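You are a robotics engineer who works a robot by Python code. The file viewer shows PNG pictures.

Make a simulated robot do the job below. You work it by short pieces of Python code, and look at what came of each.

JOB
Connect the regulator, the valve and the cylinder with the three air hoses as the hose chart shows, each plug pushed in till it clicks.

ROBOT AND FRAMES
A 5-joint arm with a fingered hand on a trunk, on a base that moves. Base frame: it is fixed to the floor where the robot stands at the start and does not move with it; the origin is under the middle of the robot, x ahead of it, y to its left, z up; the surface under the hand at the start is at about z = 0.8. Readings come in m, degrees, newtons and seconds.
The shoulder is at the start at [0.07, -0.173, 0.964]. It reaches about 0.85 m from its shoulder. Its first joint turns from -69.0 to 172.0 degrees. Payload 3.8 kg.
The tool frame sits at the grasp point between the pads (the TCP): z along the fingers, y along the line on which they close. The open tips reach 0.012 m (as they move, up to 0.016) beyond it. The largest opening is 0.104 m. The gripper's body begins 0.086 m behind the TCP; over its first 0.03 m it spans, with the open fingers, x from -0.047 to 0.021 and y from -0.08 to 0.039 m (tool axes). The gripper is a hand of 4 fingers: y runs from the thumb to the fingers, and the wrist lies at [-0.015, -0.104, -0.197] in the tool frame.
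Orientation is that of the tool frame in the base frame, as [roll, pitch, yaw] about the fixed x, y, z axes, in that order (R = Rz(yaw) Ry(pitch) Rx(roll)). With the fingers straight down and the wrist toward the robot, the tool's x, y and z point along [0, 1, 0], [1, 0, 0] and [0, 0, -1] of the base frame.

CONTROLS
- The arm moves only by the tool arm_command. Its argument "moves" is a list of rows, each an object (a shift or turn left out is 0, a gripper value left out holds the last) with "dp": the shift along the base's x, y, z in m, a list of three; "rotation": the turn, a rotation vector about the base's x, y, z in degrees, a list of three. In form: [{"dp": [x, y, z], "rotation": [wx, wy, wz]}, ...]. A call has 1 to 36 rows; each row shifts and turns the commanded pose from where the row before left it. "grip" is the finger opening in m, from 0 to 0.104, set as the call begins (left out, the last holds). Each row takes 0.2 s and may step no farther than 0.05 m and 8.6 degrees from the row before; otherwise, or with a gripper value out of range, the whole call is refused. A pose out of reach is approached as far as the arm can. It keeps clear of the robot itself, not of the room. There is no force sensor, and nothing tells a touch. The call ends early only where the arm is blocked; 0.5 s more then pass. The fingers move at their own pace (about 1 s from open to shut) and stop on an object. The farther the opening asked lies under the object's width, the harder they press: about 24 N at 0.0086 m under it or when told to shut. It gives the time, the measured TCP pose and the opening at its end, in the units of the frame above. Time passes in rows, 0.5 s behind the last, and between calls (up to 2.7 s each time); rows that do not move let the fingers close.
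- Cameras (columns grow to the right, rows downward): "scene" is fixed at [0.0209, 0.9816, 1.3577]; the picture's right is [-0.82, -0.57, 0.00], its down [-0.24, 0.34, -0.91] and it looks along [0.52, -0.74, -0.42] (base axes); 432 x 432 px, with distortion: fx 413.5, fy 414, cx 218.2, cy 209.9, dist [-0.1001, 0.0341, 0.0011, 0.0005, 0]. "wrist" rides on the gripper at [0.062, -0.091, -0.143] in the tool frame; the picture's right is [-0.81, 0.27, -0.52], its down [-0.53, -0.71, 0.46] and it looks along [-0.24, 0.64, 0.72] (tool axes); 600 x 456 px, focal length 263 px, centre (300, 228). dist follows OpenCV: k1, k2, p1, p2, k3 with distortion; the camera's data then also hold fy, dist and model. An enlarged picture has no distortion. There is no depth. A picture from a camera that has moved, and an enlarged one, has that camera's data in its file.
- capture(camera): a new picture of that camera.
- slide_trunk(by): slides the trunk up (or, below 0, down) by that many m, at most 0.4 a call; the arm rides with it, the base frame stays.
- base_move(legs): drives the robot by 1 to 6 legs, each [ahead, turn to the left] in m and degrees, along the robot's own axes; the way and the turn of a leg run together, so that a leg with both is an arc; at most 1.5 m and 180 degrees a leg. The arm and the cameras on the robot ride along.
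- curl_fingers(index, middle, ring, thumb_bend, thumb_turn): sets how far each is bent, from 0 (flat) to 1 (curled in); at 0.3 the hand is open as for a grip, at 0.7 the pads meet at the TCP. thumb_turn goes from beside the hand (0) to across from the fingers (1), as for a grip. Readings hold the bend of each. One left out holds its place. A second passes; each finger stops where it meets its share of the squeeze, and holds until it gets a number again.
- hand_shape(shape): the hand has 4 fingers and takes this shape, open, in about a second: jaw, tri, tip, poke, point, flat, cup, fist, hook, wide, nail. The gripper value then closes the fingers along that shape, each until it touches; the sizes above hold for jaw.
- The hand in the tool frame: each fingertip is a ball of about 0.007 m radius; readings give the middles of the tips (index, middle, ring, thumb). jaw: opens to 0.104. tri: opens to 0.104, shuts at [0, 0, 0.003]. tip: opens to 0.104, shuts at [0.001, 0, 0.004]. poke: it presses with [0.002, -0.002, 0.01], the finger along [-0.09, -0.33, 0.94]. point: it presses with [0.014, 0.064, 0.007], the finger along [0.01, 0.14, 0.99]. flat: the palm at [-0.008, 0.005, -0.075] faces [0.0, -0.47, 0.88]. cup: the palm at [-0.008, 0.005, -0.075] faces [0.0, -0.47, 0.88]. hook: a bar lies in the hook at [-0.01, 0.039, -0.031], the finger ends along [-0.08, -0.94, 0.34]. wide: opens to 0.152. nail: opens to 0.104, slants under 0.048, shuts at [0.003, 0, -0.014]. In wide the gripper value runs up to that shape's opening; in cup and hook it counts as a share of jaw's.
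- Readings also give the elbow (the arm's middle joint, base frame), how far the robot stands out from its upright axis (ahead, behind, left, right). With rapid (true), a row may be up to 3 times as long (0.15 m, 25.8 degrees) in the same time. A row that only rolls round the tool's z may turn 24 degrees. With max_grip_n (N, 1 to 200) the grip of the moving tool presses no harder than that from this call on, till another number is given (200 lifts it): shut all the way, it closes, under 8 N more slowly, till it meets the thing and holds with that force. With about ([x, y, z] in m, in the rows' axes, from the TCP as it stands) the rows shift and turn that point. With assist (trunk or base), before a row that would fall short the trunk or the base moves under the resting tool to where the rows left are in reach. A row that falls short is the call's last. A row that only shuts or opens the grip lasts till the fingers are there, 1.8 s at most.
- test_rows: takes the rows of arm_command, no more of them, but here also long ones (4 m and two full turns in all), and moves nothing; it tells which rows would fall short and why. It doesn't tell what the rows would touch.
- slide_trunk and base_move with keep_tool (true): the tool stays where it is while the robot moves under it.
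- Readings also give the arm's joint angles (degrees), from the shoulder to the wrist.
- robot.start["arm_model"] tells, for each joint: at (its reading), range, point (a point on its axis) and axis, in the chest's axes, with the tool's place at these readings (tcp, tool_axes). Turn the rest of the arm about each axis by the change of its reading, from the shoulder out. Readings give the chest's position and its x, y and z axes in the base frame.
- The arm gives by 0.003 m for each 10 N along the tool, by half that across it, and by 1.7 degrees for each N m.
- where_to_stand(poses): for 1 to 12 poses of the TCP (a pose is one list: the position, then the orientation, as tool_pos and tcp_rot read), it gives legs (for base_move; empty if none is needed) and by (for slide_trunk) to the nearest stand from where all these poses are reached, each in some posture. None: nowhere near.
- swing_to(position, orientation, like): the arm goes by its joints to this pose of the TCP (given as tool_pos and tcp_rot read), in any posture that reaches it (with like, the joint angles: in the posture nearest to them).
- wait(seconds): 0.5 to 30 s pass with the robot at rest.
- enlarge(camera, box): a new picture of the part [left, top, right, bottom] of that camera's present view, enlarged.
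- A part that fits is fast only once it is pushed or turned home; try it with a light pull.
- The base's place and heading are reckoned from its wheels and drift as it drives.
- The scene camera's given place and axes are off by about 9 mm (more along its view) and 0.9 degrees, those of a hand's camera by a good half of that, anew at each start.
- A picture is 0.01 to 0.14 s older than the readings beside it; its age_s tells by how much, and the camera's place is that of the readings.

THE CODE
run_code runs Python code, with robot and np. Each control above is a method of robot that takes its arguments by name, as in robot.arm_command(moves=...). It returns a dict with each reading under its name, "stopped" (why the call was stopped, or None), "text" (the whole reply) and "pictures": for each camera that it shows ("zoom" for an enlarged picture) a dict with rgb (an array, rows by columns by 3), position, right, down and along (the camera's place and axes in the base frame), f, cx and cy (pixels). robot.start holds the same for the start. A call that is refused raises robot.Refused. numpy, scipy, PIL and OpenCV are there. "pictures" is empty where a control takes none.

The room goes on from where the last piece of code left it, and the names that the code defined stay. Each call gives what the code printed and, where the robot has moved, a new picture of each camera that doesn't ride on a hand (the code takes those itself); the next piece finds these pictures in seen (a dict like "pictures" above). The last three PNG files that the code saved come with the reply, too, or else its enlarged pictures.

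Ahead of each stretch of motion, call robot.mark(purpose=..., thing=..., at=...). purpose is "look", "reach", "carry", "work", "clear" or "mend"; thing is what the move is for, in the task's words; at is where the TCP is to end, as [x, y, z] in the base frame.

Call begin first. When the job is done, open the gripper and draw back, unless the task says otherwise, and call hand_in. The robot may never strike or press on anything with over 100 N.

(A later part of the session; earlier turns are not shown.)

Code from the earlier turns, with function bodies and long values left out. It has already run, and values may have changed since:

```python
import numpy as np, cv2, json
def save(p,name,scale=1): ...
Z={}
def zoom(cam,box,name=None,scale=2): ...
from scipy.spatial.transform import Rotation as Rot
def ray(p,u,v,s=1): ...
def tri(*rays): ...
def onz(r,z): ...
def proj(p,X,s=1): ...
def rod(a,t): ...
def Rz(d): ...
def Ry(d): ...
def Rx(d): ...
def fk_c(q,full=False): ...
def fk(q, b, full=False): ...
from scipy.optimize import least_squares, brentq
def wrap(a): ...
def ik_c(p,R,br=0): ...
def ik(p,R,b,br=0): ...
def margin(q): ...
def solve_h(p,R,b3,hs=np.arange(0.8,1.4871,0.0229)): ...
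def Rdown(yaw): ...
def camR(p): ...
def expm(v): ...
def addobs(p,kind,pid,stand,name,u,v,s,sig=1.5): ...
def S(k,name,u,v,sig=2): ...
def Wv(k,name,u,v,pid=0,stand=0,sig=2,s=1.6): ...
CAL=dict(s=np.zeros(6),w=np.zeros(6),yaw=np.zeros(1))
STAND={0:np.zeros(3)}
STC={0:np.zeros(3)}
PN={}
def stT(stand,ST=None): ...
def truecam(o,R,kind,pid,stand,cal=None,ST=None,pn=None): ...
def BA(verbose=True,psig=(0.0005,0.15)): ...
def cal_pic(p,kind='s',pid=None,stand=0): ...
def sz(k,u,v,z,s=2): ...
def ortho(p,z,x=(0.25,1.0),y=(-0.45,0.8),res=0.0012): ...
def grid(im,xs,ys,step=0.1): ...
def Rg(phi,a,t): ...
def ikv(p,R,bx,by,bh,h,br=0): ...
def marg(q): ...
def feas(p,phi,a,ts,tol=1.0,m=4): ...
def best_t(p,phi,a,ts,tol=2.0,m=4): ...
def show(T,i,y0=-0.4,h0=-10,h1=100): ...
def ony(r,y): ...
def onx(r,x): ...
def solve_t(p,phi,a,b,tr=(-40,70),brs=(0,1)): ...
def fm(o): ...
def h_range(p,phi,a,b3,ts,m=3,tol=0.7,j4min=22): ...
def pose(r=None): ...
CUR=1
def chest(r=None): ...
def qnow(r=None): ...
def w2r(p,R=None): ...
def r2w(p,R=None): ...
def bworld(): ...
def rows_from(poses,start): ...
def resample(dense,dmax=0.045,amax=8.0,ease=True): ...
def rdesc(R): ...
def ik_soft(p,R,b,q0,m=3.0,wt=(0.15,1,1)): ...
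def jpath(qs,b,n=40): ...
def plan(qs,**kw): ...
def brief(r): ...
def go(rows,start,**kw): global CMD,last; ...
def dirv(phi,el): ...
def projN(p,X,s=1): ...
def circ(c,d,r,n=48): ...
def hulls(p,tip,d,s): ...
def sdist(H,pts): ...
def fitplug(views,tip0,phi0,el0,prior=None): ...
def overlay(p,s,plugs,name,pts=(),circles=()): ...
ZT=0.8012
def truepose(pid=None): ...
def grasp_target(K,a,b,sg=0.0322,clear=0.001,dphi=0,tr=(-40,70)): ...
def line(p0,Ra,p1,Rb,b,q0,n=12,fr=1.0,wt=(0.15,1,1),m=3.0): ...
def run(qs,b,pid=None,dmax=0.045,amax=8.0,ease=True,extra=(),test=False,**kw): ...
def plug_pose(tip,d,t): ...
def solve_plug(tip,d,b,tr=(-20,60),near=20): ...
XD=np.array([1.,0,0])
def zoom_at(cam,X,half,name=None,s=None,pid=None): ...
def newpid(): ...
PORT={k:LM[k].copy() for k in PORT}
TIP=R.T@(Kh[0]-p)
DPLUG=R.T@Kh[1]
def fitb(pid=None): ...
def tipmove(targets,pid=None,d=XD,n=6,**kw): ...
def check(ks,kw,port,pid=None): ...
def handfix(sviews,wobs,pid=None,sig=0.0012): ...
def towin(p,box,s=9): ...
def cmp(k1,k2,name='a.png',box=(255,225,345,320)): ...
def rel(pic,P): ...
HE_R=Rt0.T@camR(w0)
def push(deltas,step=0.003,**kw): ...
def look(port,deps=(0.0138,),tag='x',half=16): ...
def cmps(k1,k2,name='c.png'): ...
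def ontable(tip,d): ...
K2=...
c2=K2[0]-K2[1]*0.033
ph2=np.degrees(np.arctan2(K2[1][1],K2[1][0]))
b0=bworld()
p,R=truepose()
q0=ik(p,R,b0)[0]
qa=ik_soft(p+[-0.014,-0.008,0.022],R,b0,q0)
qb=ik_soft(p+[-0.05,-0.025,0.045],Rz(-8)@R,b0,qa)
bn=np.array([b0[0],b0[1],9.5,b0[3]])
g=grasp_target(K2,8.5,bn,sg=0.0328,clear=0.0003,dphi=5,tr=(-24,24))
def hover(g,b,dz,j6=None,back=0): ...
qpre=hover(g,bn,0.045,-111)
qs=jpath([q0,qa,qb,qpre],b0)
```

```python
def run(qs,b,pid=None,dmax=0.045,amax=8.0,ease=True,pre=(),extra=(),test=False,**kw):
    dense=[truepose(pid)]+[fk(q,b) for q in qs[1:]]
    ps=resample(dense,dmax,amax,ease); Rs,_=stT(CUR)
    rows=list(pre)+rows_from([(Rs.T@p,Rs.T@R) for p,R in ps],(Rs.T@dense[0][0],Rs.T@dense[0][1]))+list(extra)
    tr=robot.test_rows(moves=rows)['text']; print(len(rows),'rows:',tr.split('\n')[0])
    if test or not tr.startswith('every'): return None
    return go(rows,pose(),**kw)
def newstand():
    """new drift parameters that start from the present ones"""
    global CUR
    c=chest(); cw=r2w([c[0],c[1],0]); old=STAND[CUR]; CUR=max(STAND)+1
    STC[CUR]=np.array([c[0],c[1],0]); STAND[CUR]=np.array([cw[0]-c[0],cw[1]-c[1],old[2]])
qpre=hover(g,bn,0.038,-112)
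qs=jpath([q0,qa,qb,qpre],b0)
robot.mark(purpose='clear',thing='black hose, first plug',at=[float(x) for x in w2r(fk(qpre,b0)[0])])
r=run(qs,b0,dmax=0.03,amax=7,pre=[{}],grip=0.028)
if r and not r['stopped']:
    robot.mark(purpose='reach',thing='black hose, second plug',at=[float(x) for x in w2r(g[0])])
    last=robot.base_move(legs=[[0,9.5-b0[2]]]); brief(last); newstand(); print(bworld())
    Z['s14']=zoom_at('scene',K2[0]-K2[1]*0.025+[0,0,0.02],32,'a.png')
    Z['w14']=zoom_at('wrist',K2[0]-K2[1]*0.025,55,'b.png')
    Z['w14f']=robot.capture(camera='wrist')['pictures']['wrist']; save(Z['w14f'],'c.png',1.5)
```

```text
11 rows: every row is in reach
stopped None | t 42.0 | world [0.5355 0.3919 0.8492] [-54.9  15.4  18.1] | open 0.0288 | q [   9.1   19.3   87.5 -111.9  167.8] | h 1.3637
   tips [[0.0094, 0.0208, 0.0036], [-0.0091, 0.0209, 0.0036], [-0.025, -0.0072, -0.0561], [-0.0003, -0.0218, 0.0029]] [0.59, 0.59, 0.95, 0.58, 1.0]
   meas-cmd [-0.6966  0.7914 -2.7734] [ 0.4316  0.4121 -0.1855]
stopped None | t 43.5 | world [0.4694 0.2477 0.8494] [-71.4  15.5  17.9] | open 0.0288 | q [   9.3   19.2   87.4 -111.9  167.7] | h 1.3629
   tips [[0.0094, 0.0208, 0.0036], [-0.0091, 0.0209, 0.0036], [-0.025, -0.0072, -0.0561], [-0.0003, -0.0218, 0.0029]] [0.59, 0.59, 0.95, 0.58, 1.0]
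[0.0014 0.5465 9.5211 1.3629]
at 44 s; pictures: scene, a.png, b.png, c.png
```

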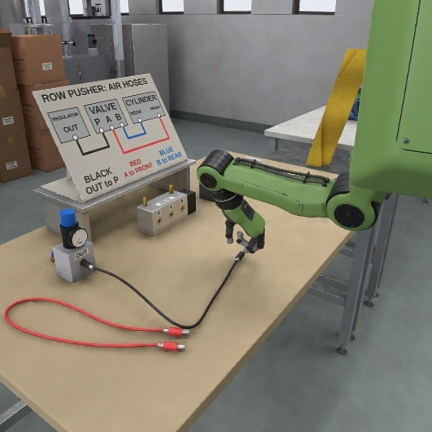

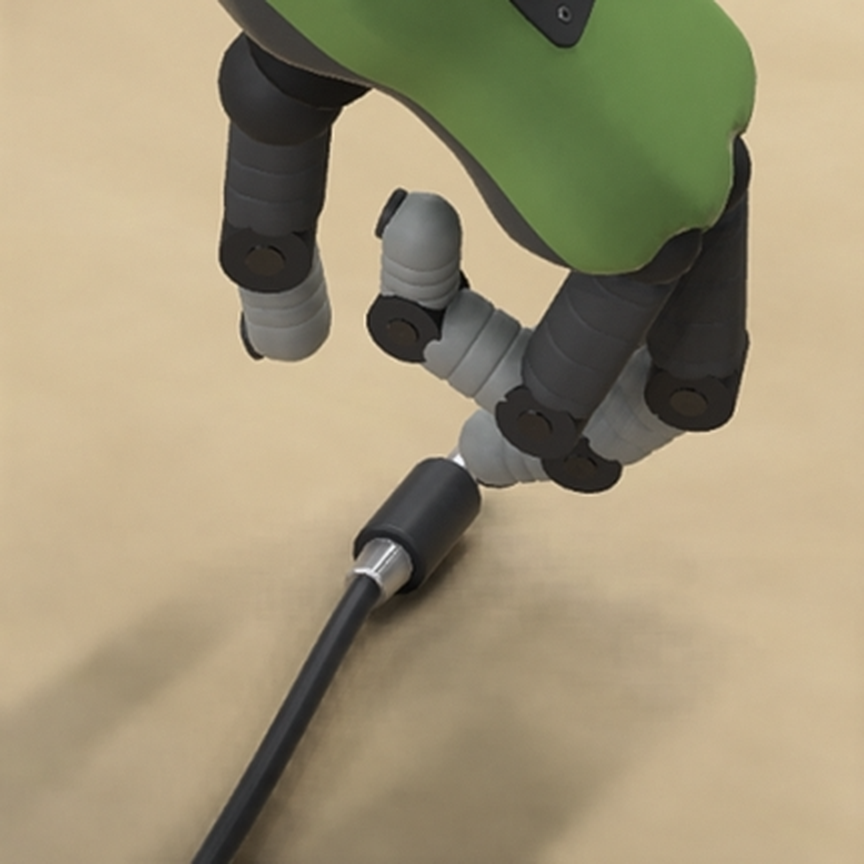

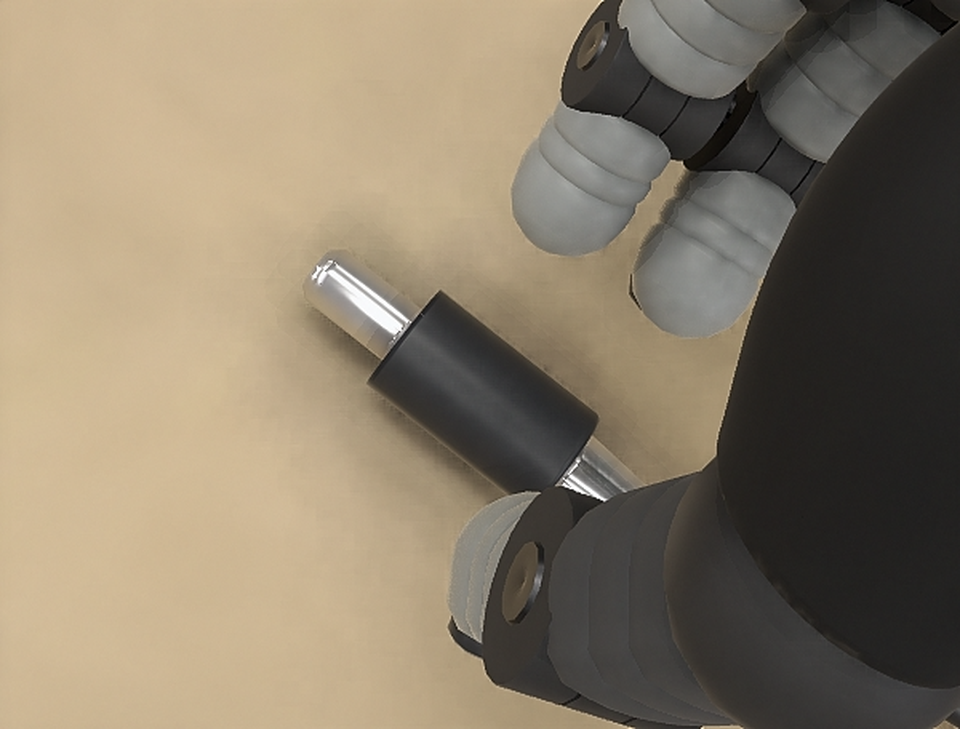

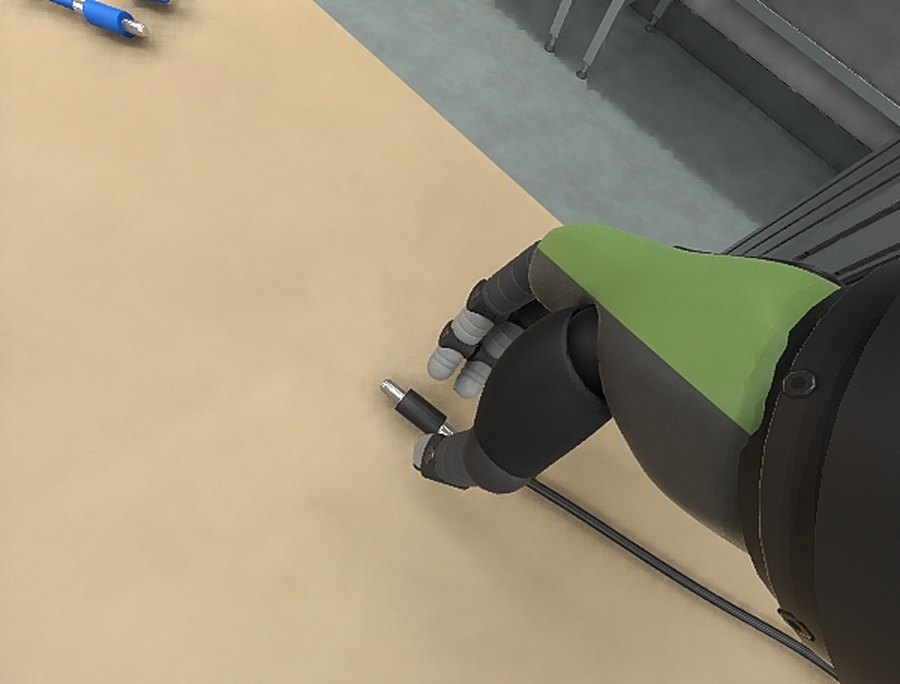

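```python
HE_P=np.array([0.0624,-0.0908,-0.1429]); HE_R2=expm(np.radians([-0.12,-0.10,0.02]))@HE_R
FUSE={}
def pose(r=None):
    r=r or last
    p,R=np.array(r['tool_pos']),Rot.from_euler('xyz',r['tcp_rot'],degrees=True).as_matrix()
    if r is last:
        key=r['time_s']
        if key not in FUSE:
            w=robot.capture(camera='wrist')['pictures']['wrist']
            Rc=camR(w)@HE_R2.T; Rm=expm(0.5*Rot.from_matrix(Rc@R.T).as_rotvec())@R
            FUSE[key]=((p+np.array(w['position'])-Rm@HE_P)/2,Rm)
        return FUSE[key]
    return p,R
def wpic(k,pid=None):
    """wrist picture placed rigidly on the true hand"""
    p,R=truepose(pid); Rc=R@HE_R2; o=p+R@HE_P+Rc@CAL['w'][:3]; Rc=Rc@expm(CAL['w'][3:])
    q=dict(Z[k]); q.update(position=o,right=Rc[:,0],down=Rc[:,1],along=Rc[:,2]); return q
def localfit(ks,spts,kw,wpts,K0,stips={},marks=(),prior=None,sig=(0.003,0.003,0.001),ss=2,sw=1.6):
    """plug pose and the hand's offset; stips: fingertip balls in the scene picture; marks: (X,uv,sig) in the wrist picture"""
    PN.pop('fix',None); ps=cal_pic(Z[ks]); pw=wpic(kw); p,R=truepose()
    def f(x):
        tip=x[:3]/1000; d=dirv(x[3],x[4]); dl=x[5:8]/1000; r=list(dl/np.array(sig))
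        for pic,s,pts,off in ((ps,ss,spts,0*dl),(pw,sw,wpts,dl)):
            H=hulls(pic,tip-off,d,s); mm=((tip-pic['position'])@pic['along'])/pic['f']/s*1000
            for nm in pts: r+=list(sdist(H[nm],np.array(pts[nm],float))*mm/0.25)
        for i,uv in stips.items():
            X=p+dl+R@np.array(last['fingertips'][i]); mm=((X-ps['position'])@ps['along'])/ps['f']/ss*1000; r+=list((projN(ps,X,ss)[0]-uv)*mm/0.9)
        for X,uv,sg in marks: r+=list((projN(pw,X-dl,sw)[0]-uv)/sg)
        if prior: r+=list(prior(tip,d))
        return np.array(r)
    d0=K0[1]; sol=least_squares(f,np.r_[K0[0]*1000,np.degrees(np.arctan2(d0[1],d0[0])),np.degrees(np.arcsin(d0[2])),0,0,0],loss='soft_l1'); x=sol.x
    print('tip',x[:3]/1000,'phi,el',x[3:5],'hand fix mm',x[5:],'\n sd',np.sqrt(np.diag(np.linalg.pinv(sol.jac.T@sol.jac))).round(2),'rms',np.sqrt((sol.fun**2).mean()).round(2),'max',np.abs(sol.fun).max().round(1))
    K=(x[:3]/1000,dirv(x[3],x[4])); PN['fix']=np.r_[stT(CUR)[0].T@x[5:8]/1000,0,0,0]
    return K
def absorb():
    """move the horizontal part of the hand fix into the stand's drift"""
    dl=stT(CUR)[0]@PN['fix'][:3]; STAND[CUR]=STAND[CUR]+[dl[0],dl[1],0]; PN['fix'][:2]=0
def shows(ks,kw,Ks,circles=(),tips=True):
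    p,R=truepose('fix'); T=[p+R@np.array(f) for f in last['fingertips']] if tips else []
    overlay(cal_pic(Z[ks]),2,Ks,'a.png',pts=T,circles=circles); overlay(wpic(kw,'fix'),1.6,Ks,'b.png',pts=T,circles=circles)
K2=localfit('s14',dict(body=[(356,541),(390,497),(416,466),(445,457),(480,503),(450,542),(420,583)],nip=[(450,455)],fer=[(351,575),(395,594)]),
 'w14',dict(body=[(442,291),(520,351),(597,412),(368,383),(430,435),(500,490),(410,322),(590,440)],nip=[(350,255),(418,311),(306,296),(380,357),(313,265)]),K2,
 stips={3:(291,321),2:(422,230),1:(498,448)},prior=ontable)
shows('s14','w14',[K2])
```

```text
tip [0.4737 0.2095 0.8105] phi,el [-81.6501   2.851 ] hand fix mm [-1.9746 -2.6875 -0.0161] 
 sd [0.52 0.89 0.8  0.41 1.04 0.52 0.91 0.67] rms 0.99 max 3.2
at 44 s; pictures: a.png, b.png
```

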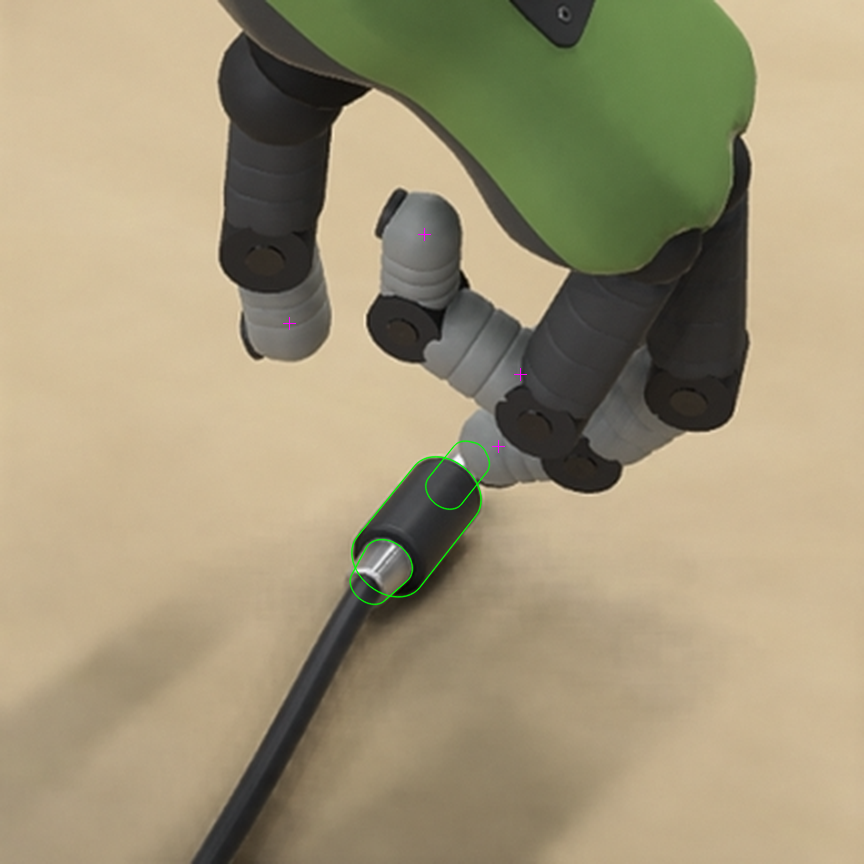

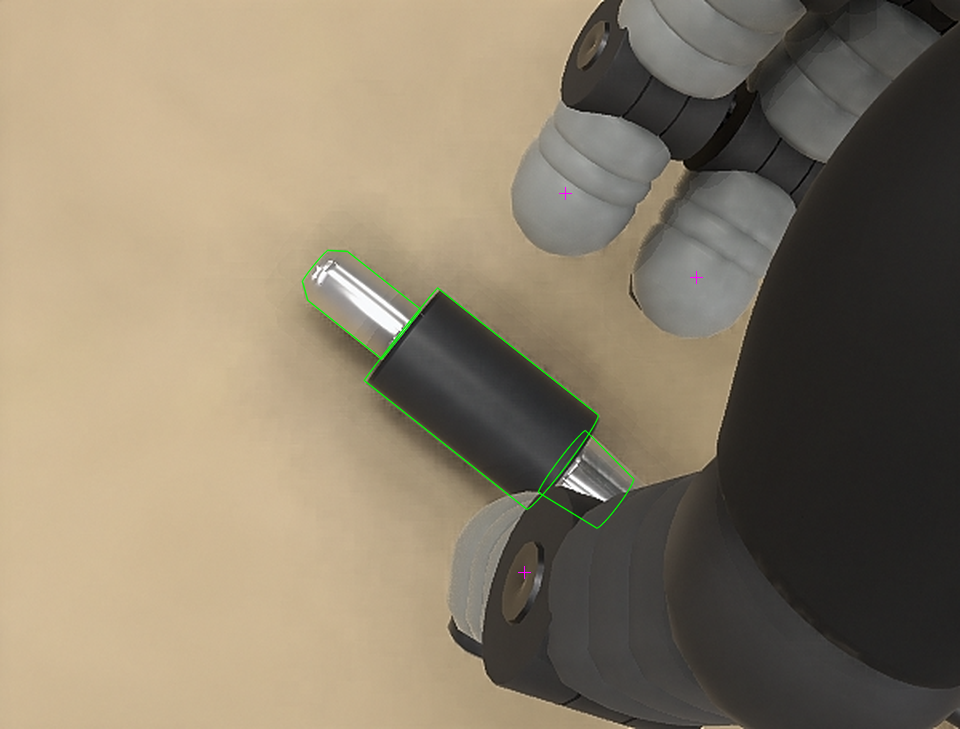

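```python
PROF=[(0,0.0025),(0.002,0.0039),(0.0138,0.0039),(0.0138,0.0072),(0.0393,0.0072),(0.0393,0.0051),(0.049,0.004)]
absorb(); bw=bworld()
g=grasp_target(K2,8.5,bw,sg=0.0326,clear=0.0000,dphi=3.5,tr=(-24,24)); print(g[0],g[2].round(1),g[3],g[4])
p0,Ra=truepose('fix'); q0=ik(p0,Ra,bw)[0]
qs=[q0]
for f in np.linspace(0,1,13)[1:]:
    qq=q0+(g[2]-q0)*f; X=p0+(g[0]-p0)*np.array([min(1,1.6*f),min(1,1.6*f),f])
    qs.append(hover((X,None,qq),bw,0))
for q in qs[::2]: print(q.round(1),fk(q,bw)[0],np.round(rdesc(fk(q,bw)[1]),1))
run(qs,bw,'fix',dmax=0.010,amax=4); PN.pop('fix')
Z['s15']=zoom_at('scene',K2[0]-K2[1]*0.025+[0,0,0.01],28)
Z['w15']=zoom_at('wrist',K2[0]-K2[1]*0.025,55)
shows('s15','w15',[K2])
p,R=truepose(); print('in tool s=32.6',R.T@(K2[0]-K2[1]*0.0326-p),R.T@K2[1])
```

```text
[0.4687 0.2423 0.8138] [  26.7   17.1   51.9 -113.1  168.2] 1.5307113139770756 0.0011779705291532494
[   9.5   19.1   87.3 -112.1  167.7] [0.4679 0.2449 0.8498] [-71.4  15.3  17.9]
[  10.9   18.8   84.3 -112.3  167.7] [0.4681 0.2439 0.8439] [-72.   14.6  16.4]
[  12.5   18.5   80.8 -112.4  167.8] [0.4683 0.2433 0.8379] [-72.7  13.9  14.8]
[  14.3   18.2   76.9 -112.6  167.9] [0.4686 0.2427 0.8319] [-73.5  13.1  12.9]
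[  16.6   17.9   72.2 -112.8  168. ] [0.4687 0.2423 0.8258] [-74.5  12.1  10.7]
[  19.4   17.5   66.3 -112.9  168.1] [0.4687 0.2423 0.8198] [-75.6  11.    7.9]
[  26.    17.1   53.2 -113.1  168.2] [0.4687 0.2423 0.8138] [-78.1   8.7   2.1]
7 rows: every row is in reach
stopped None | t 46.0 | world [0.469  0.2413 0.8141] [-77.7   8.7   2. ] | open 0.0299 | q [  25.8   17.3   53.4 -113.   167.8] | h 1.3629
   tips [[0.0094, 0.0208, 0.0036], [-0.0089, 0.0207, 0.0032], [-0.025, -0.0072, -0.0561], [-0.0003, -0.0218, 0.0029]] [0.59, 0.6, 0.95, 0.58, 1.0]
   meas-cmd [ 0.28   -0.9692  0.2795] [-0.0289  0.0528  0.3947]
in tool s=32.6 [-0.0012  0.0002  0.0051] [0.9925 0.072  0.0991]
at 46 s; pictures: scene, a.png, b.png
```

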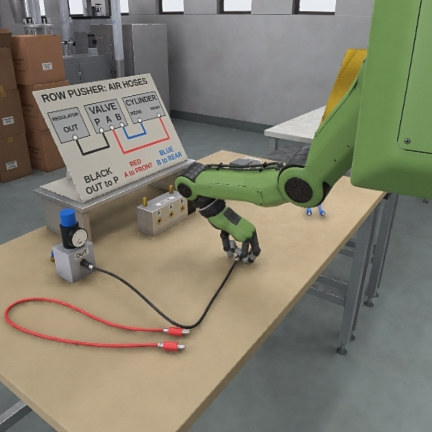

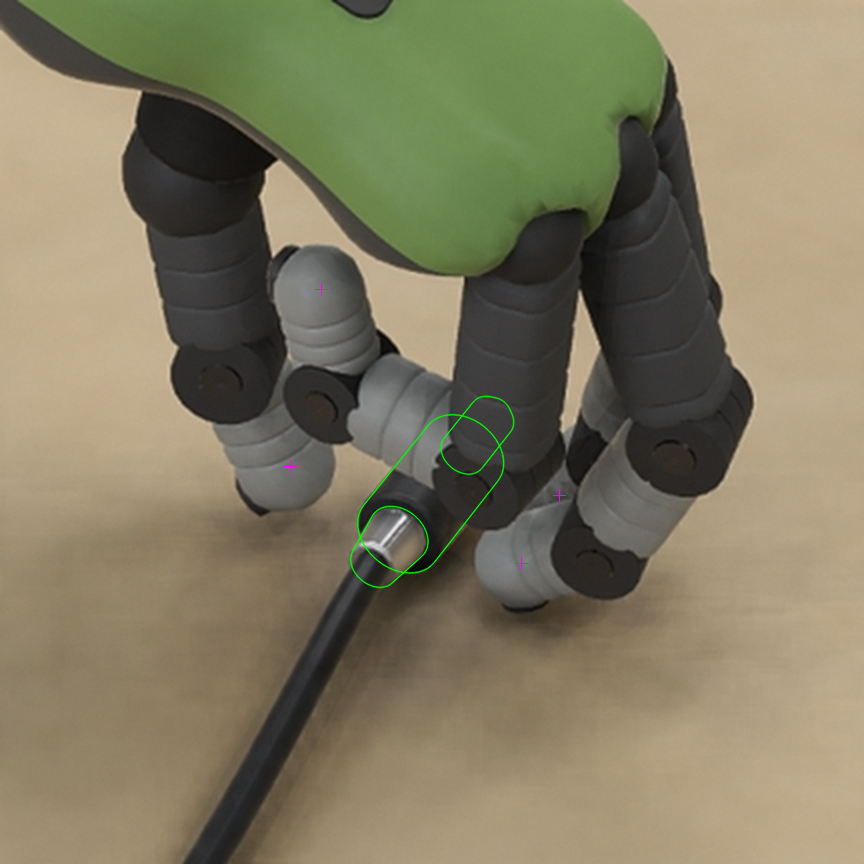

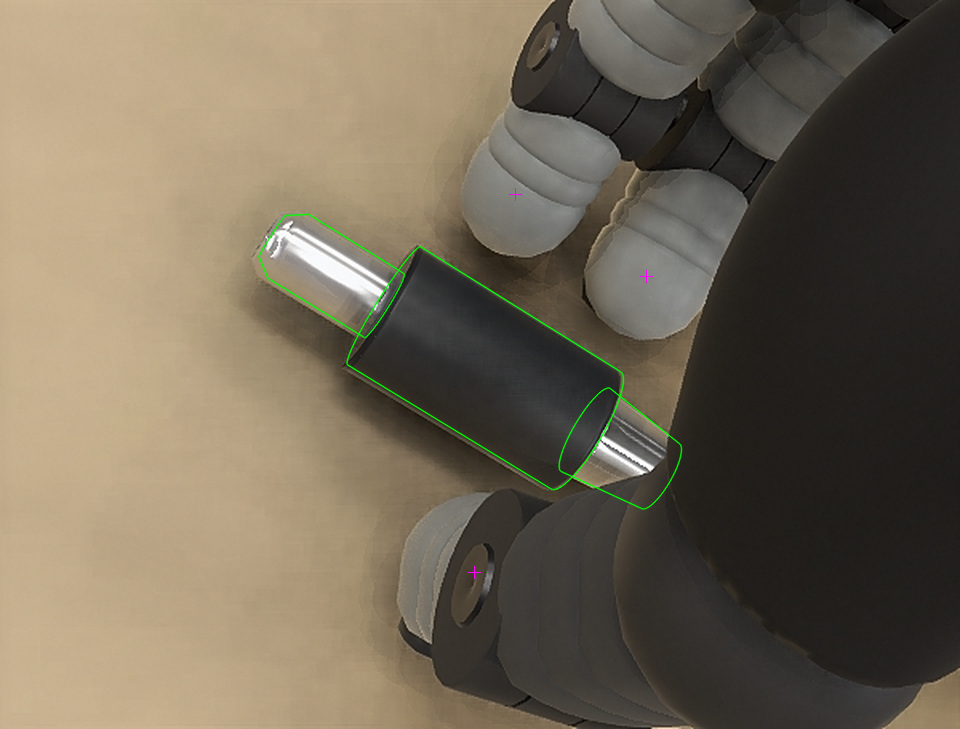

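```python
dd=-0.0014*stT(CUR)[0].T@np.array([K2[1][0],K2[1][1],0])
go([{'dp':[float(x) for x in dd]}],pose())
go([{}],pose(),grip=0.0)
Z['s16']=zoom_at('scene',K2[0]-K2[1]*0.025+[0,0,0.01],28,'a.png')
Z['w16']=zoom_at('wrist',K2[0]-K2[1]*0.025,55,'b.png')
```

```text
stopped None | t 46.4 | world [0.4688 0.2413 0.8144] [-77.7   8.7   2. ] | open 0.0298 | q [  25.8   17.2   53.5 -113.1  167.9] | h 1.363
   tips [[0.0094, 0.0208, 0.0036], [-0.0086, 0.0203, 0.004], [-0.025, -0.0072, -0.0561], [-0.0003, -0.0218, 0.0029]] [0.59, 0.6, 0.95, 0.58, 1.0]
   meas-cmd [-0.0374 -1.339   0.239 ] [-0.0115 -0.011  -0.0137]
stopped None | t 47.7 | world [0.4685 0.242  0.8139] [-77.7   8.7   2. ] | open 0.0087 | q [  25.6   17.2   53.6 -113.1  167.9] | h 1.363
   tips [[0.0087, 0.0092, 0.0043], [-0.0092, 0.0088, 0.0039], [-0.025, -0.0072, -0.0561], [0.0, -0.0148, 0.0028]] [0.68, 0.68, 0.96, 0.65, 1.0]
   meas-cmd [-0.2938  0.6874 -0.4323] [0.0005 0.0219 0.0787]
at 48 s; pictures: scene, a.png, b.png
```

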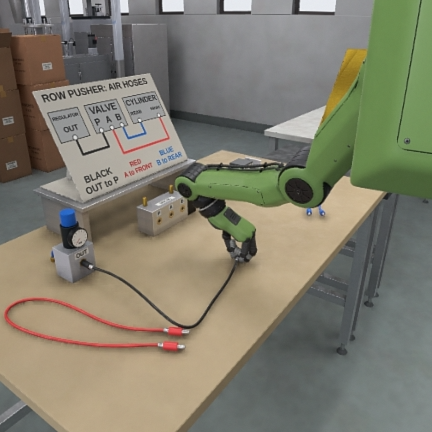

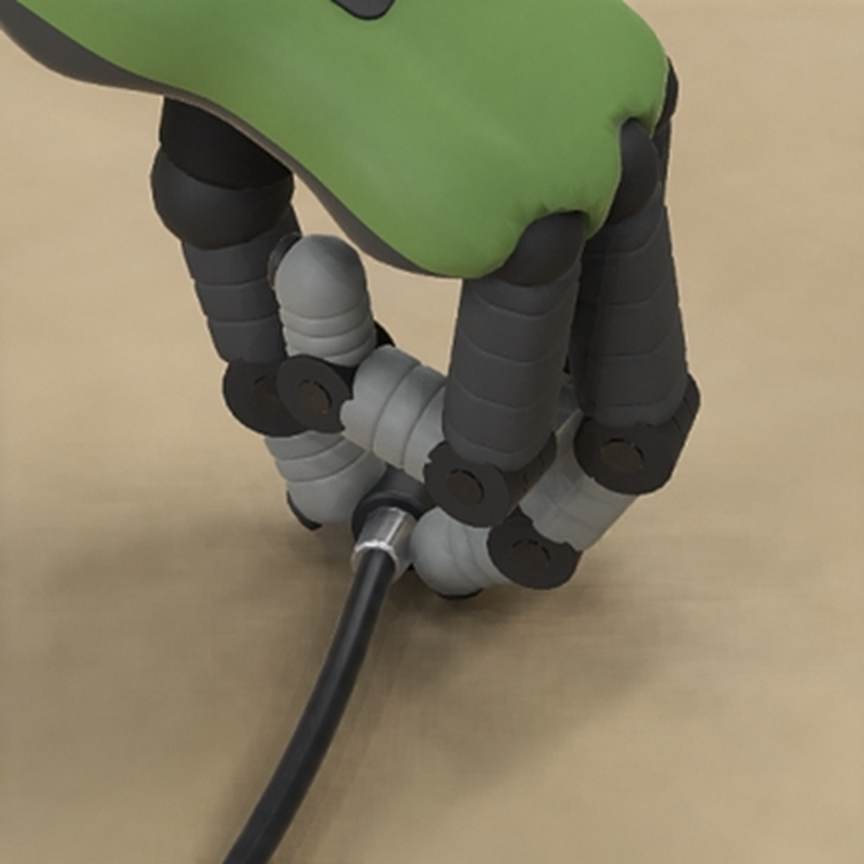

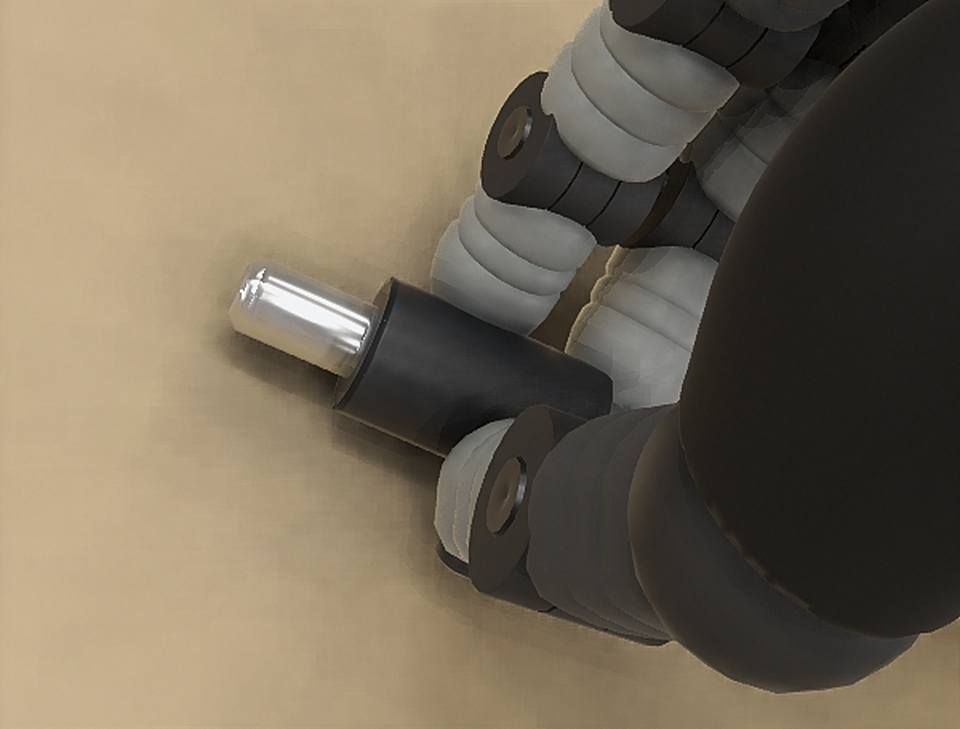

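```python
def inhand(kw,pts,prior_z=0.0055,prior_el=0.12):
    global TIP,DPLUG
    PN.pop('fix',None); pw=wpic(kw); p,R=truepose(); d0=R@np.array([0.99,-0.07,prior_el])
    K=fitplug([(pw,1.6,pts)],p+R@np.array([0.033,-0.002,0.009]),np.degrees(np.arctan2(d0[1],d0[0])),np.degrees(np.arcsin(d0[2])),
      prior=lambda tip,d:[((R.T@(tip-d*0.033-p))[2]-prior_z)/0.001,((R.T@d)[2]-prior_el)/0.03])
    TIP=R.T@(K[0]-p); DPLUG=R.T@K[1]; print('TIP',TIP,'D',DPLUG,'s33',TIP-DPLUG*0.033); return K
K=inhand('w16',dict(body=[(395,278),(430,293),(600,370),(334,408),(390,433),(442,456),(365,320),(338,385),(612,392)],nip=[(275,264),(365,302),(240,333),(335,374),(237,297)]),0.005,0.10)
bw=bworld()
for s in (0.045,0.0,-0.014,-0.024): print(s,solve_plug(PORT['P']-XD*s,XD,bw))
```

```text
tip [0.4809 0.211  0.8103] phi,el [-72.7758   2.3116] sd [0.73 0.25 1.36 1.11 1.72] rms mm 0.15
TIP [ 0.032  -0.0052  0.0087] D [ 0.9902 -0.081   0.1138] s33 [-0.0007 -0.0025  0.005 ]
0.045 (22.00602288291806, array([ 39.7757,  20.0131,  39.228 , -77.4276,  94.2832]))
0.0 None
-0.014 None
-0.024 None
at 48 s; pictures: none, as the robot has not moved
```

```python
for h in (1.32,1.28,1.24,1.14):
    b=np.r_[bw[:3],h]
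    print(h,[ (lambda o:None if o is None else (round(o[0]),o[1].round()))(solve_plug(PORT['P']-XD*s,XD,b)) for s in (0.045,-0.024)])
print('A')
for hd in (10,20,28,36):
  for h in (1.12,1.16,1.24,1.30,1.36):
    b=np.r_[bw[:2],hd,h]
    print(hd,h,[ (lambda o:None if o is None else (round(o[0]),o[1].round()))(solve_plug(PORT['A']-XD*s,XD,b,tr=(-40,60))) for s in (0.045,-0.024)])
prd=cal_pic(Z['rk'])
R1=fitplug([(prd,2,dict(body=[(238,331),(300,336),(230,426),(300,434),(378,442),(221,380),(398,355)],nip=[(410,369),(460,373),(410,420),(460,425),(479,400)],fer=[(163,368),(180,344),(180,392)]))],sz('rk',478,400,0.809),-150,0,prior=ontable)
R2=fitplug([(prd,2,dict(body=[(180,506),(260,513),(335,519),(168,608),(250,616),(325,624),(157,560)],nip=[(360,546),(410,550),(350,600),(405,604),(427,578)],fer=[(96,550),(110,523),(110,579)]))],sz('rk',427,578,0.809),-150,0,prior=ontable)
for nm,K in (('r1',R1),('r2',R2)):
    c=K[0]-K[1]*0.033+[0,0,0.005]; ph=np.degrees(np.arctan2(K[1][1],K[1][0]))
    for hd in (28,32,36,40,45):
        print(nm,hd,[(h,fm(solve_t(c,ph,7,np.r_[bw[:2],hd,h],tr=(-8,8)))) for h in np.arange(1.04,1.3,0.02).round(2) if solve_t(c,ph,7,np.r_[bw[:2],hd,h],tr=(-4,4))])
```

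```text
1.32 [(21, array([ 37.,  21.,  52., -88.,  94.])), None]
1.28 [(20, array([ 37.,  22.,  60., -96.,  94.])), None]
1.24 [(19, array([  38.,   23.,   66., -103.,   93.])), None]
1.14 [None, (26, array([  62.,   23.,   41., -101.,   87.]))]
A
10 1.12 [None, (26, array([ 67.,  28.,  34., -98.,  82.]))]
10 1.16 [(16, array([  43.,   29.,   71., -111.,   87.])), (25, array([ 65.,  27.,  29., -92.,  83.]))]
10 1.24 [(16, array([ 38.,  27.,  63., -99.,  90.])), None]
10 1.3 [(17, array([ 38.,  26.,  52., -88.,  92.])), None]
10 1.36 [(19, array([ 42.,  24.,  33., -73.,  91.])), None]
20 1.12 [None, (14, array([  52.,   39.,   54., -106.,   86.]))]
20 1.16 [(3, array([  31.,   41.,   80., -114.,   94.])), (13, array([  49.,   38.,   52., -101.,   88.]))]
20 1.24 [(4, array([  27.,   38.,   72., -103.,   99.])), (14, array([ 48.,  35.,  39., -87.,  91.]))]
20 1.3 [(6, array([ 26.,  35.,  63., -92., 100.])), None]
20 1.36 [(9, array([ 28.,  32.,  48., -80., 101.])), None]
28 1.12 [None, (2, array([  40.,   48.,   64., -108.,   91.]))]
28 1.16 [None, (2, array([  37.,   46.,   61., -104.,   94.]))]
28 1.24 [(-6, array([  16.,   45.,   76., -105.,  107.])), (4, array([ 35.,  43.,  50., -92.,  97.]))]
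28 1.3 [(-3, array([ 16.,  42.,  67., -95., 109.])), (7, array([ 39.,  40.,  34., -78.,  98.]))]
28 1.36 [(1, array([ 18.,  38.,  54., -83., 109.])), None]
36 1.12 [None, (-12, array([  26.,   57.,   69., -110.,   99.]))]
36 1.16 [None, (-11, array([  24.,   55.,   66., -106.,  102.]))]
36 1.24 [(-17, array([   5.,   52.,   78., -107.,  116.])), (-7, array([ 23.,  50.,  55., -94., 105.]))]
36 1.3 [(-13, array([  6.,  48.,  68., -97., 117.])), (-3, array([ 26.,  46.,  41., -82., 106.]))]
36 1.36 [(-8, array([  9.,  43.,  56., -85., 117.])), None]
tip [0.4005 0.5253 0.8091] phi,el [-153.5494    0.6559] sd [0.96 1.35 1.46 2.28 2.01] rms mm 0.37
tip [0.3829 0.5598 0.809 ] phi,el [-152.039     0.5105] sd [1.64 1.94 2.4  3.53 3.4 ] rms mm 0.24
r1 28 []
r1 32 [(np.float64(1.1), 't -2.8 q[-45 131 117  32  66]')]
r1 36 [(np.float64(1.16), 't -0.9 q[-54 126 115  26  61]')]
r1 40 [(np.float64(1.2), 't  0.7 q[-59 122 113  22  58]')]
r1 45 []
r2 28 []
r2 32 []
r2 36 [(np.float64(1.1), 't -3.9 q[-44 129 121  28  68]')]
r2 40 [(np.float64(1.16), 't -0.4 q[-53 126 119  20  63]')]
r2 45 []
at 48 s; pictures: none, as the robot has not moved
```

```python
for h in (1.363,1.22,1.20,1.18,1.16):
    b=np.r_[bw[:3],h]
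    print(h,[ (lambda o:None if o is None else (round(o[0],1),o[1].round()))(solve_plug(PORT['P']-XD*s,XD,b)) for s in (0.08,0.045,0.0,-0.024)])
b=np.r_[bw[:2],36,1.16]
qa_=np.array([-54,126,115,26,61.]); qb_=np.array([15,50,80,-110,105.])
for f in np.linspace(0,1,11):
    p,R=fk(qa_+(qb_-qa_)*f,b); print(p,'x',R[:,0],'z',R[:,2])
```

```text
1.363 [(19.5, array([ 29.,  21.,  57., -85.,  97.])), (22.0, array([ 40.,  20.,  39., -77.,  94.])), None, None]
1.22 [(16.8, array([  32.,   24.,   80., -111.,   94.])), (19.2, array([  39.,   23.,   68., -106.,   92.])), (23.0, array([ 51.,  22.,  48., -96.,  90.])), (26.4, array([ 61.,  22.,  28., -86.,  88.]))]
1.2 [(16.6, array([  33.,   25.,   82., -114.,   93.])), (19.1, array([  40.,   24.,   71., -109.,   92.])), (23.0, array([ 51.,  23.,  51., -99.,  90.])), (26.0, array([ 60.,  22.,  33., -91.,  88.]))]
1.18 [None, (19.1, array([  42.,   24.,   72., -112.,   91.])), (23.0, array([  52.,   23.,   53., -103.,   89.])), (25.9, array([ 60.,  23.,  37., -95.,  88.]))]
1.16 [None, (19.2, array([  43.,   25.,   74., -115.,   90.])), (23.1, array([  53.,   23.,   55., -105.,   88.])), (25.9, array([ 61.,  23.,  39., -98.,  87.]))]
[0.4247 0.539  0.8123] x [-0.8859 -0.4454  0.1293] z [-0.1261 -0.037  -0.9913]
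[0.5273 0.543  0.8257] x [-0.9829 -0.1382 -0.122 ] z [ 0.1199  0.0237 -0.9925]
[0.6228 0.5236 0.8562] x [-0.9244  0.215  -0.3151] z [ 0.3282  0.0275 -0.9442]
[0.7013 0.4815 0.8933] x [-0.7261  0.5536 -0.4079] z [ 0.4799 -0.0169 -0.8772]
[0.7566 0.4222 0.9255] x [-0.4271  0.8166 -0.3883] z [ 0.5676 -0.0922 -0.8181]
[0.7865 0.3555 0.9432] x [-0.0795  0.958  -0.2756] z [ 0.5932 -0.1767 -0.7854]
[0.7928 0.2931 0.9414] x [ 0.2644  0.9577 -0.1134] z [ 0.5649 -0.2491 -0.7866]
[0.7799 0.2465 0.9201] x [0.5622 0.8258 0.0442] z [ 0.4935 -0.2921 -0.8192]
[0.7532 0.2243 0.8846] x [0.7875 0.5979 0.1494] z [ 0.3896 -0.2952 -0.8724]
[0.7181 0.2308 0.8438] x [0.9299 0.3248 0.1724] z [ 0.262  -0.2563 -0.9304]
[0.6789 0.2652 0.808 ] x [0.9924 0.0581 0.1083] z [ 0.1172 -0.1819 -0.9763]
at 48 s; pictures: none, as the robot has not moved
```

```python
bw=bworld(); p,R=truepose(); q0=ik(p,R,bw)[0]
qa=hover((p+[0.012,0.002,0],None,np.r_[q0[:3],-110,q0[4]-3]),bw,0.03)
qe=solve_plug(PORT['P']-XD*0.047,XD,bw)[1]
qb=ik_soft(*plug_pose(PORT['P']+[-0.115,-0.012,0.02],dirv(-25,3),18),bw,(qa+qe)/2)
qs=jpath([q0,qa,qb,qe],bw)
for q in qs[::12]+[qs[-1]]: print(q.round(),fk(q,bw)[0],np.round(rdesc(fk(q,bw)[1])))
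robot.mark(purpose='carry',thing='black hose, second plug to valve P',at=[float(x) for x in w2r(PORT['P']-XD*0.018)])
if min(fk(q,bw)[0][2] for q in qs)>p[2]-0.001:
    r=run(qs,bw,None,dmax=0.025,amax=7)
```

```text
[  26.   17.   53. -113.  168.] [0.4686 0.2423 0.8139] [-78.   9.   2.]
[  18.   18.   70. -112.  167.] [0.4721 0.2406 0.8247] [-74.  12.  10.]
[  13.   19.   81. -111.  166.] [0.4768 0.2441 0.84  ] [-71.  14.  16.]
[  12.   19.   83. -109.  163.] [0.4854 0.2432 0.8446] [-67.  14.  18.]
[  14.   20.   81. -106.  152.] [0.5093 0.2447 0.8489] [-58.  12.  18.]
[  19.   20.   76. -103.  138.] [0.5404 0.2485 0.8559] [-45.  10.  19.]
[ 23.  20.  71. -99. 125.] [0.5694 0.2519 0.8625] [-33.   8.  19.]
[ 27.  20.  66. -95. 116.] [0.5929 0.2529 0.8642] [-25.   7.  20.]
[ 31.  20.  58. -90. 107.] [0.6127 0.2516 0.8606] [-18.   6.  20.]
[ 35.  20.  50. -84. 100.] [0.6286 0.2498 0.8533] [-11.   5.  21.]
[ 39.  20.  41. -78.  94.] [0.6397 0.2493 0.8447] [-7.  4. 22.]
14 rows: every row is in reach
stopped None | t 51.3 | world [0.6407 0.2502 0.8449] [-7.1  4.1 21.9] | open 0.0026 | q [ 39.3  20.   40.2 -78.3  94.7] | h 1.363
   tips [[0.0099, -0.0002, 0.0016], [-0.009, 0.0008, -0.0001], [-0.025, -0.0041, -0.0657], [0.0011, 0.0023, -0.0017]] [0.72, 0.73, 1.0, 0.72, 1.0]
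   meas-cmd [0.9211 0.8654 0.1961] [ 0.1723  0.2358 -0.3184]
at 51 s; pictures: scene
```

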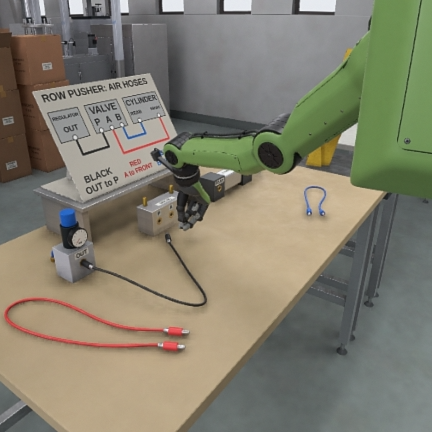

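```python
Z['s17']=zoom('scene',[146,196,206,256],'a.png',2)
Z['w17']=zoom('wrist',[160,190,360,342],'b.png',1.6)
Z['w17f']=robot.capture(camera='wrist')['pictures']['wrist']; save(Z['w17f'],'c.png',1.5)
print(last['text'])
```

```text
time_s: 51.3
tool_pos: [0.654, 0.2432, 0.8445]
tcp_rot: [-157.9, -4.1, -7.4]
opening: 0.0026
shape: tri
bend: [0.72, 0.73, 1.0, 0.72, 1.0]
fingertips: [[0.0099, -0.0002, 0.0016], [-0.009, 0.0008, -0.0001], [-0.025, -0.0041, -0.0657], [0.0011, 0.0023, -0.0017]]
joint angles: [39.3, 20.0, 0.0, 40.2, 0.0, -78.3, 94.7]
elbow: [0.3527, 0.3074, 1.137]
joints allow a turn about the tool's z of: [0.0, 0.0]
trunk travel left (down, up): [-0.816, 0.124]
robot x, y, heading: [0.0143, 0.5389, 9.3]
stands out: [0.658, 0.272, 0.309, 0.465]
chest position: [0.0143, 0.5396, 1.363]
chest axes: [[0.9866, 0.163, 0.0001], [-0.163, 0.9866, 0.0002], [-0.0001, -0.0002, 1.0]]
at 51 s; pictures: a.png, b.png, c.png
```

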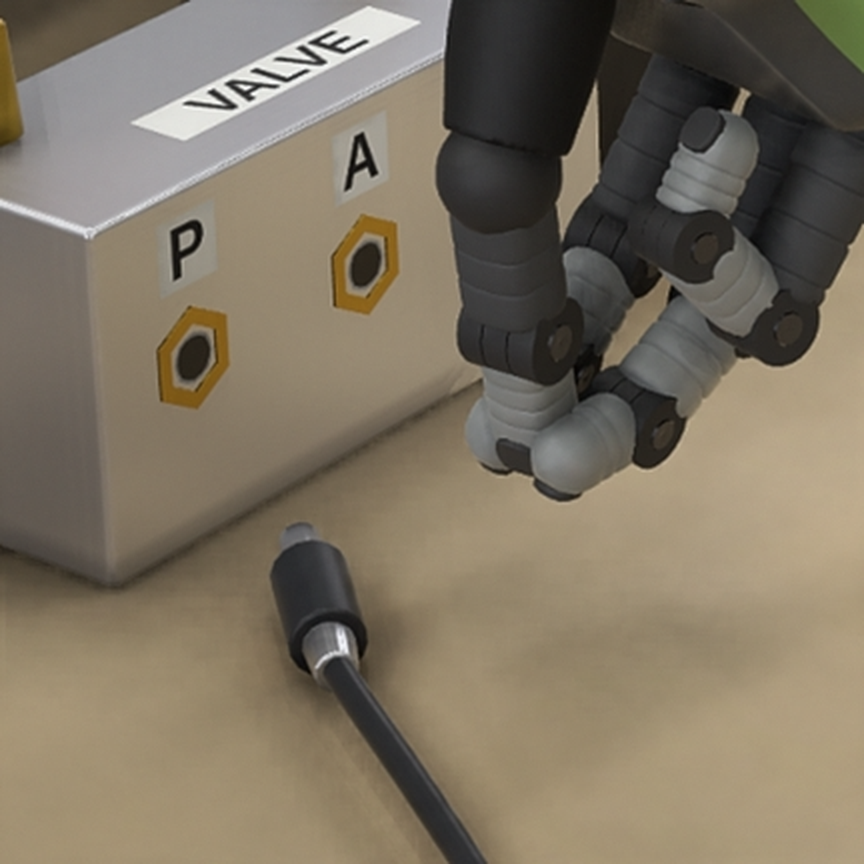

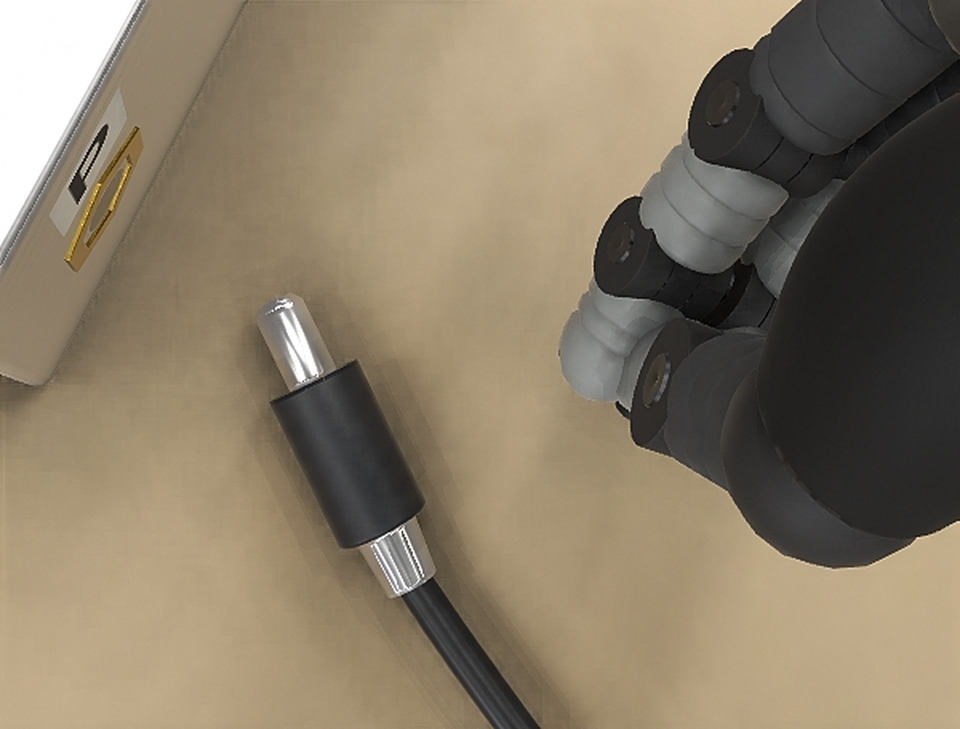

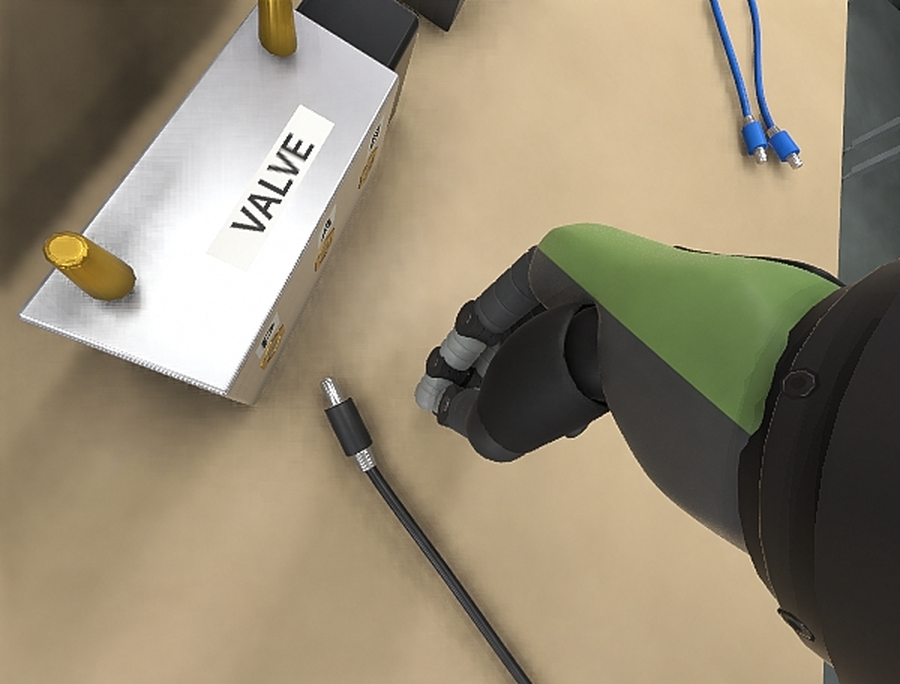

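```python
K3=localfit('s17',dict(body=[(272,580),(281,620),(291,654),(341,552),(356,595),(368,635),(310,540)],nip=[(281,538),(298,522),(317,533)],fer=[(312,675),(357,662)]),
 'w17',dict(body=[(271,402),(305,474),(339,545),(359,360),(392,432),(425,503),(320,377),(390,531)],nip=[(258,325),(285,385),(306,305),(335,367),(277,295)],fer=[(388,596),(435,573)]),
 (sz('s17',298,535,0.809),dirv(-42,0)),marks=[(PORT['P'],(104,201),3)],prior=ontable,sig=(0.002,0.002,0.001))
shows('s17','w17',[K3],circles=[(PORT['P'],XD,0.0045)])
pr=cal_pic(Z['reg']); print('stand leg',onz(ray(pr,592,388,2),ZT),'shelf corner',[ony(ray(pr,490,35,2),y) for y in (0.44,0.46)])
absorb(); bw=bworld(); print(bw)
DPLUG=np.array([0.99,-0.08,0.115]); TIP=np.array([0.033,-0.003,0.009])
for hd in (9.5,15,20,25,30,36):
    for h in (1.12,1.16,1.2,1.25,1.30,1.363):
        b=np.r_[bw[:2],hd,h]; g=grasp_target(K3,7,b,clear=0,tr=(-20,20))
        if g is None: continue
        o=[solve_plug(PORT['P']-XD*s,XD,b,tr=(-30,60)) for s in (0.025,-0.024)]
        print(hd,h,'pick t',round(g[3],1),g[2].round(),[None if x is None else (round(x[0]),x[1].round()) for x in o])
```

```text
tip [0.6948 0.254  0.8101] phi,el [-40.7084   2.3764] hand fix mm [-0.2035 -1.5628 -1.0819] 
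 sd [0.41 0.42 0.51 0.26 0.96 0.35 0.39 1.18] rms 0.89 max 3.3
stand leg [0.8298 0.4003 0.8012] shelf corner [array([0.7945, 0.44  , 0.9252]), array([0.7661, 0.46  , 0.9406])]
[-0.001   0.5426  9.6211  1.363 ]
20 1.2 pick t 15.1 [  43.   29.   56. -112.  131.] [(10, array([  34.,   34.,   74., -110.,   97.])), (15, array([  46.,   33.,   53., -100.,   93.]))]
20 1.25 pick t 15.7 [  42.   27.   48. -103.  133.] [(10, array([  32.,   32.,   68., -102.,   99.])), (16, array([ 45.,  31.,  45., -91.,  95.]))]
20 1.3 pick t 17.2 [ 43.  26.  36. -92. 134.] [(12, array([ 31.,  31.,  60., -93., 100.])), (18, array([ 48.,  30.,  31., -79.,  95.]))]
25 1.2 pick t 9.8 [  41.   33.   54. -114.  132.] [(3, array([  28.,   39.,   77., -111.,  101.])), (9, array([  40.,   38.,   59., -102.,   96.]))]
25 1.25 pick t 10.6 [  40.   32.   46. -105.  134.] [(5, array([  26.,   37.,   71., -104.,  103.])), (10, array([ 39.,  36.,  51., -94.,  98.]))]
25 1.3 pick t 12.5 [ 42.  30.  34. -93. 135.] [(6, array([ 25.,  35.,  63., -95., 105.])), (12, array([ 40.,  34.,  40., -83.,  99.]))]
30 1.25 pick t 5.5 [  39.   36.   43. -106.  134.] [(-2, array([  20.,   42.,   73., -105.,  108.])), (4, array([ 33.,  41.,  55., -96., 102.]))]
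36 1.25 pick t -0.6 [  38.   40.   37. -106.  135.] [(-10, array([  13.,   47.,   75., -107.,  114.])), (-4, array([ 25.,  46.,  58., -98., 107.]))]
at 51 s; pictures: a.png, b.png
```

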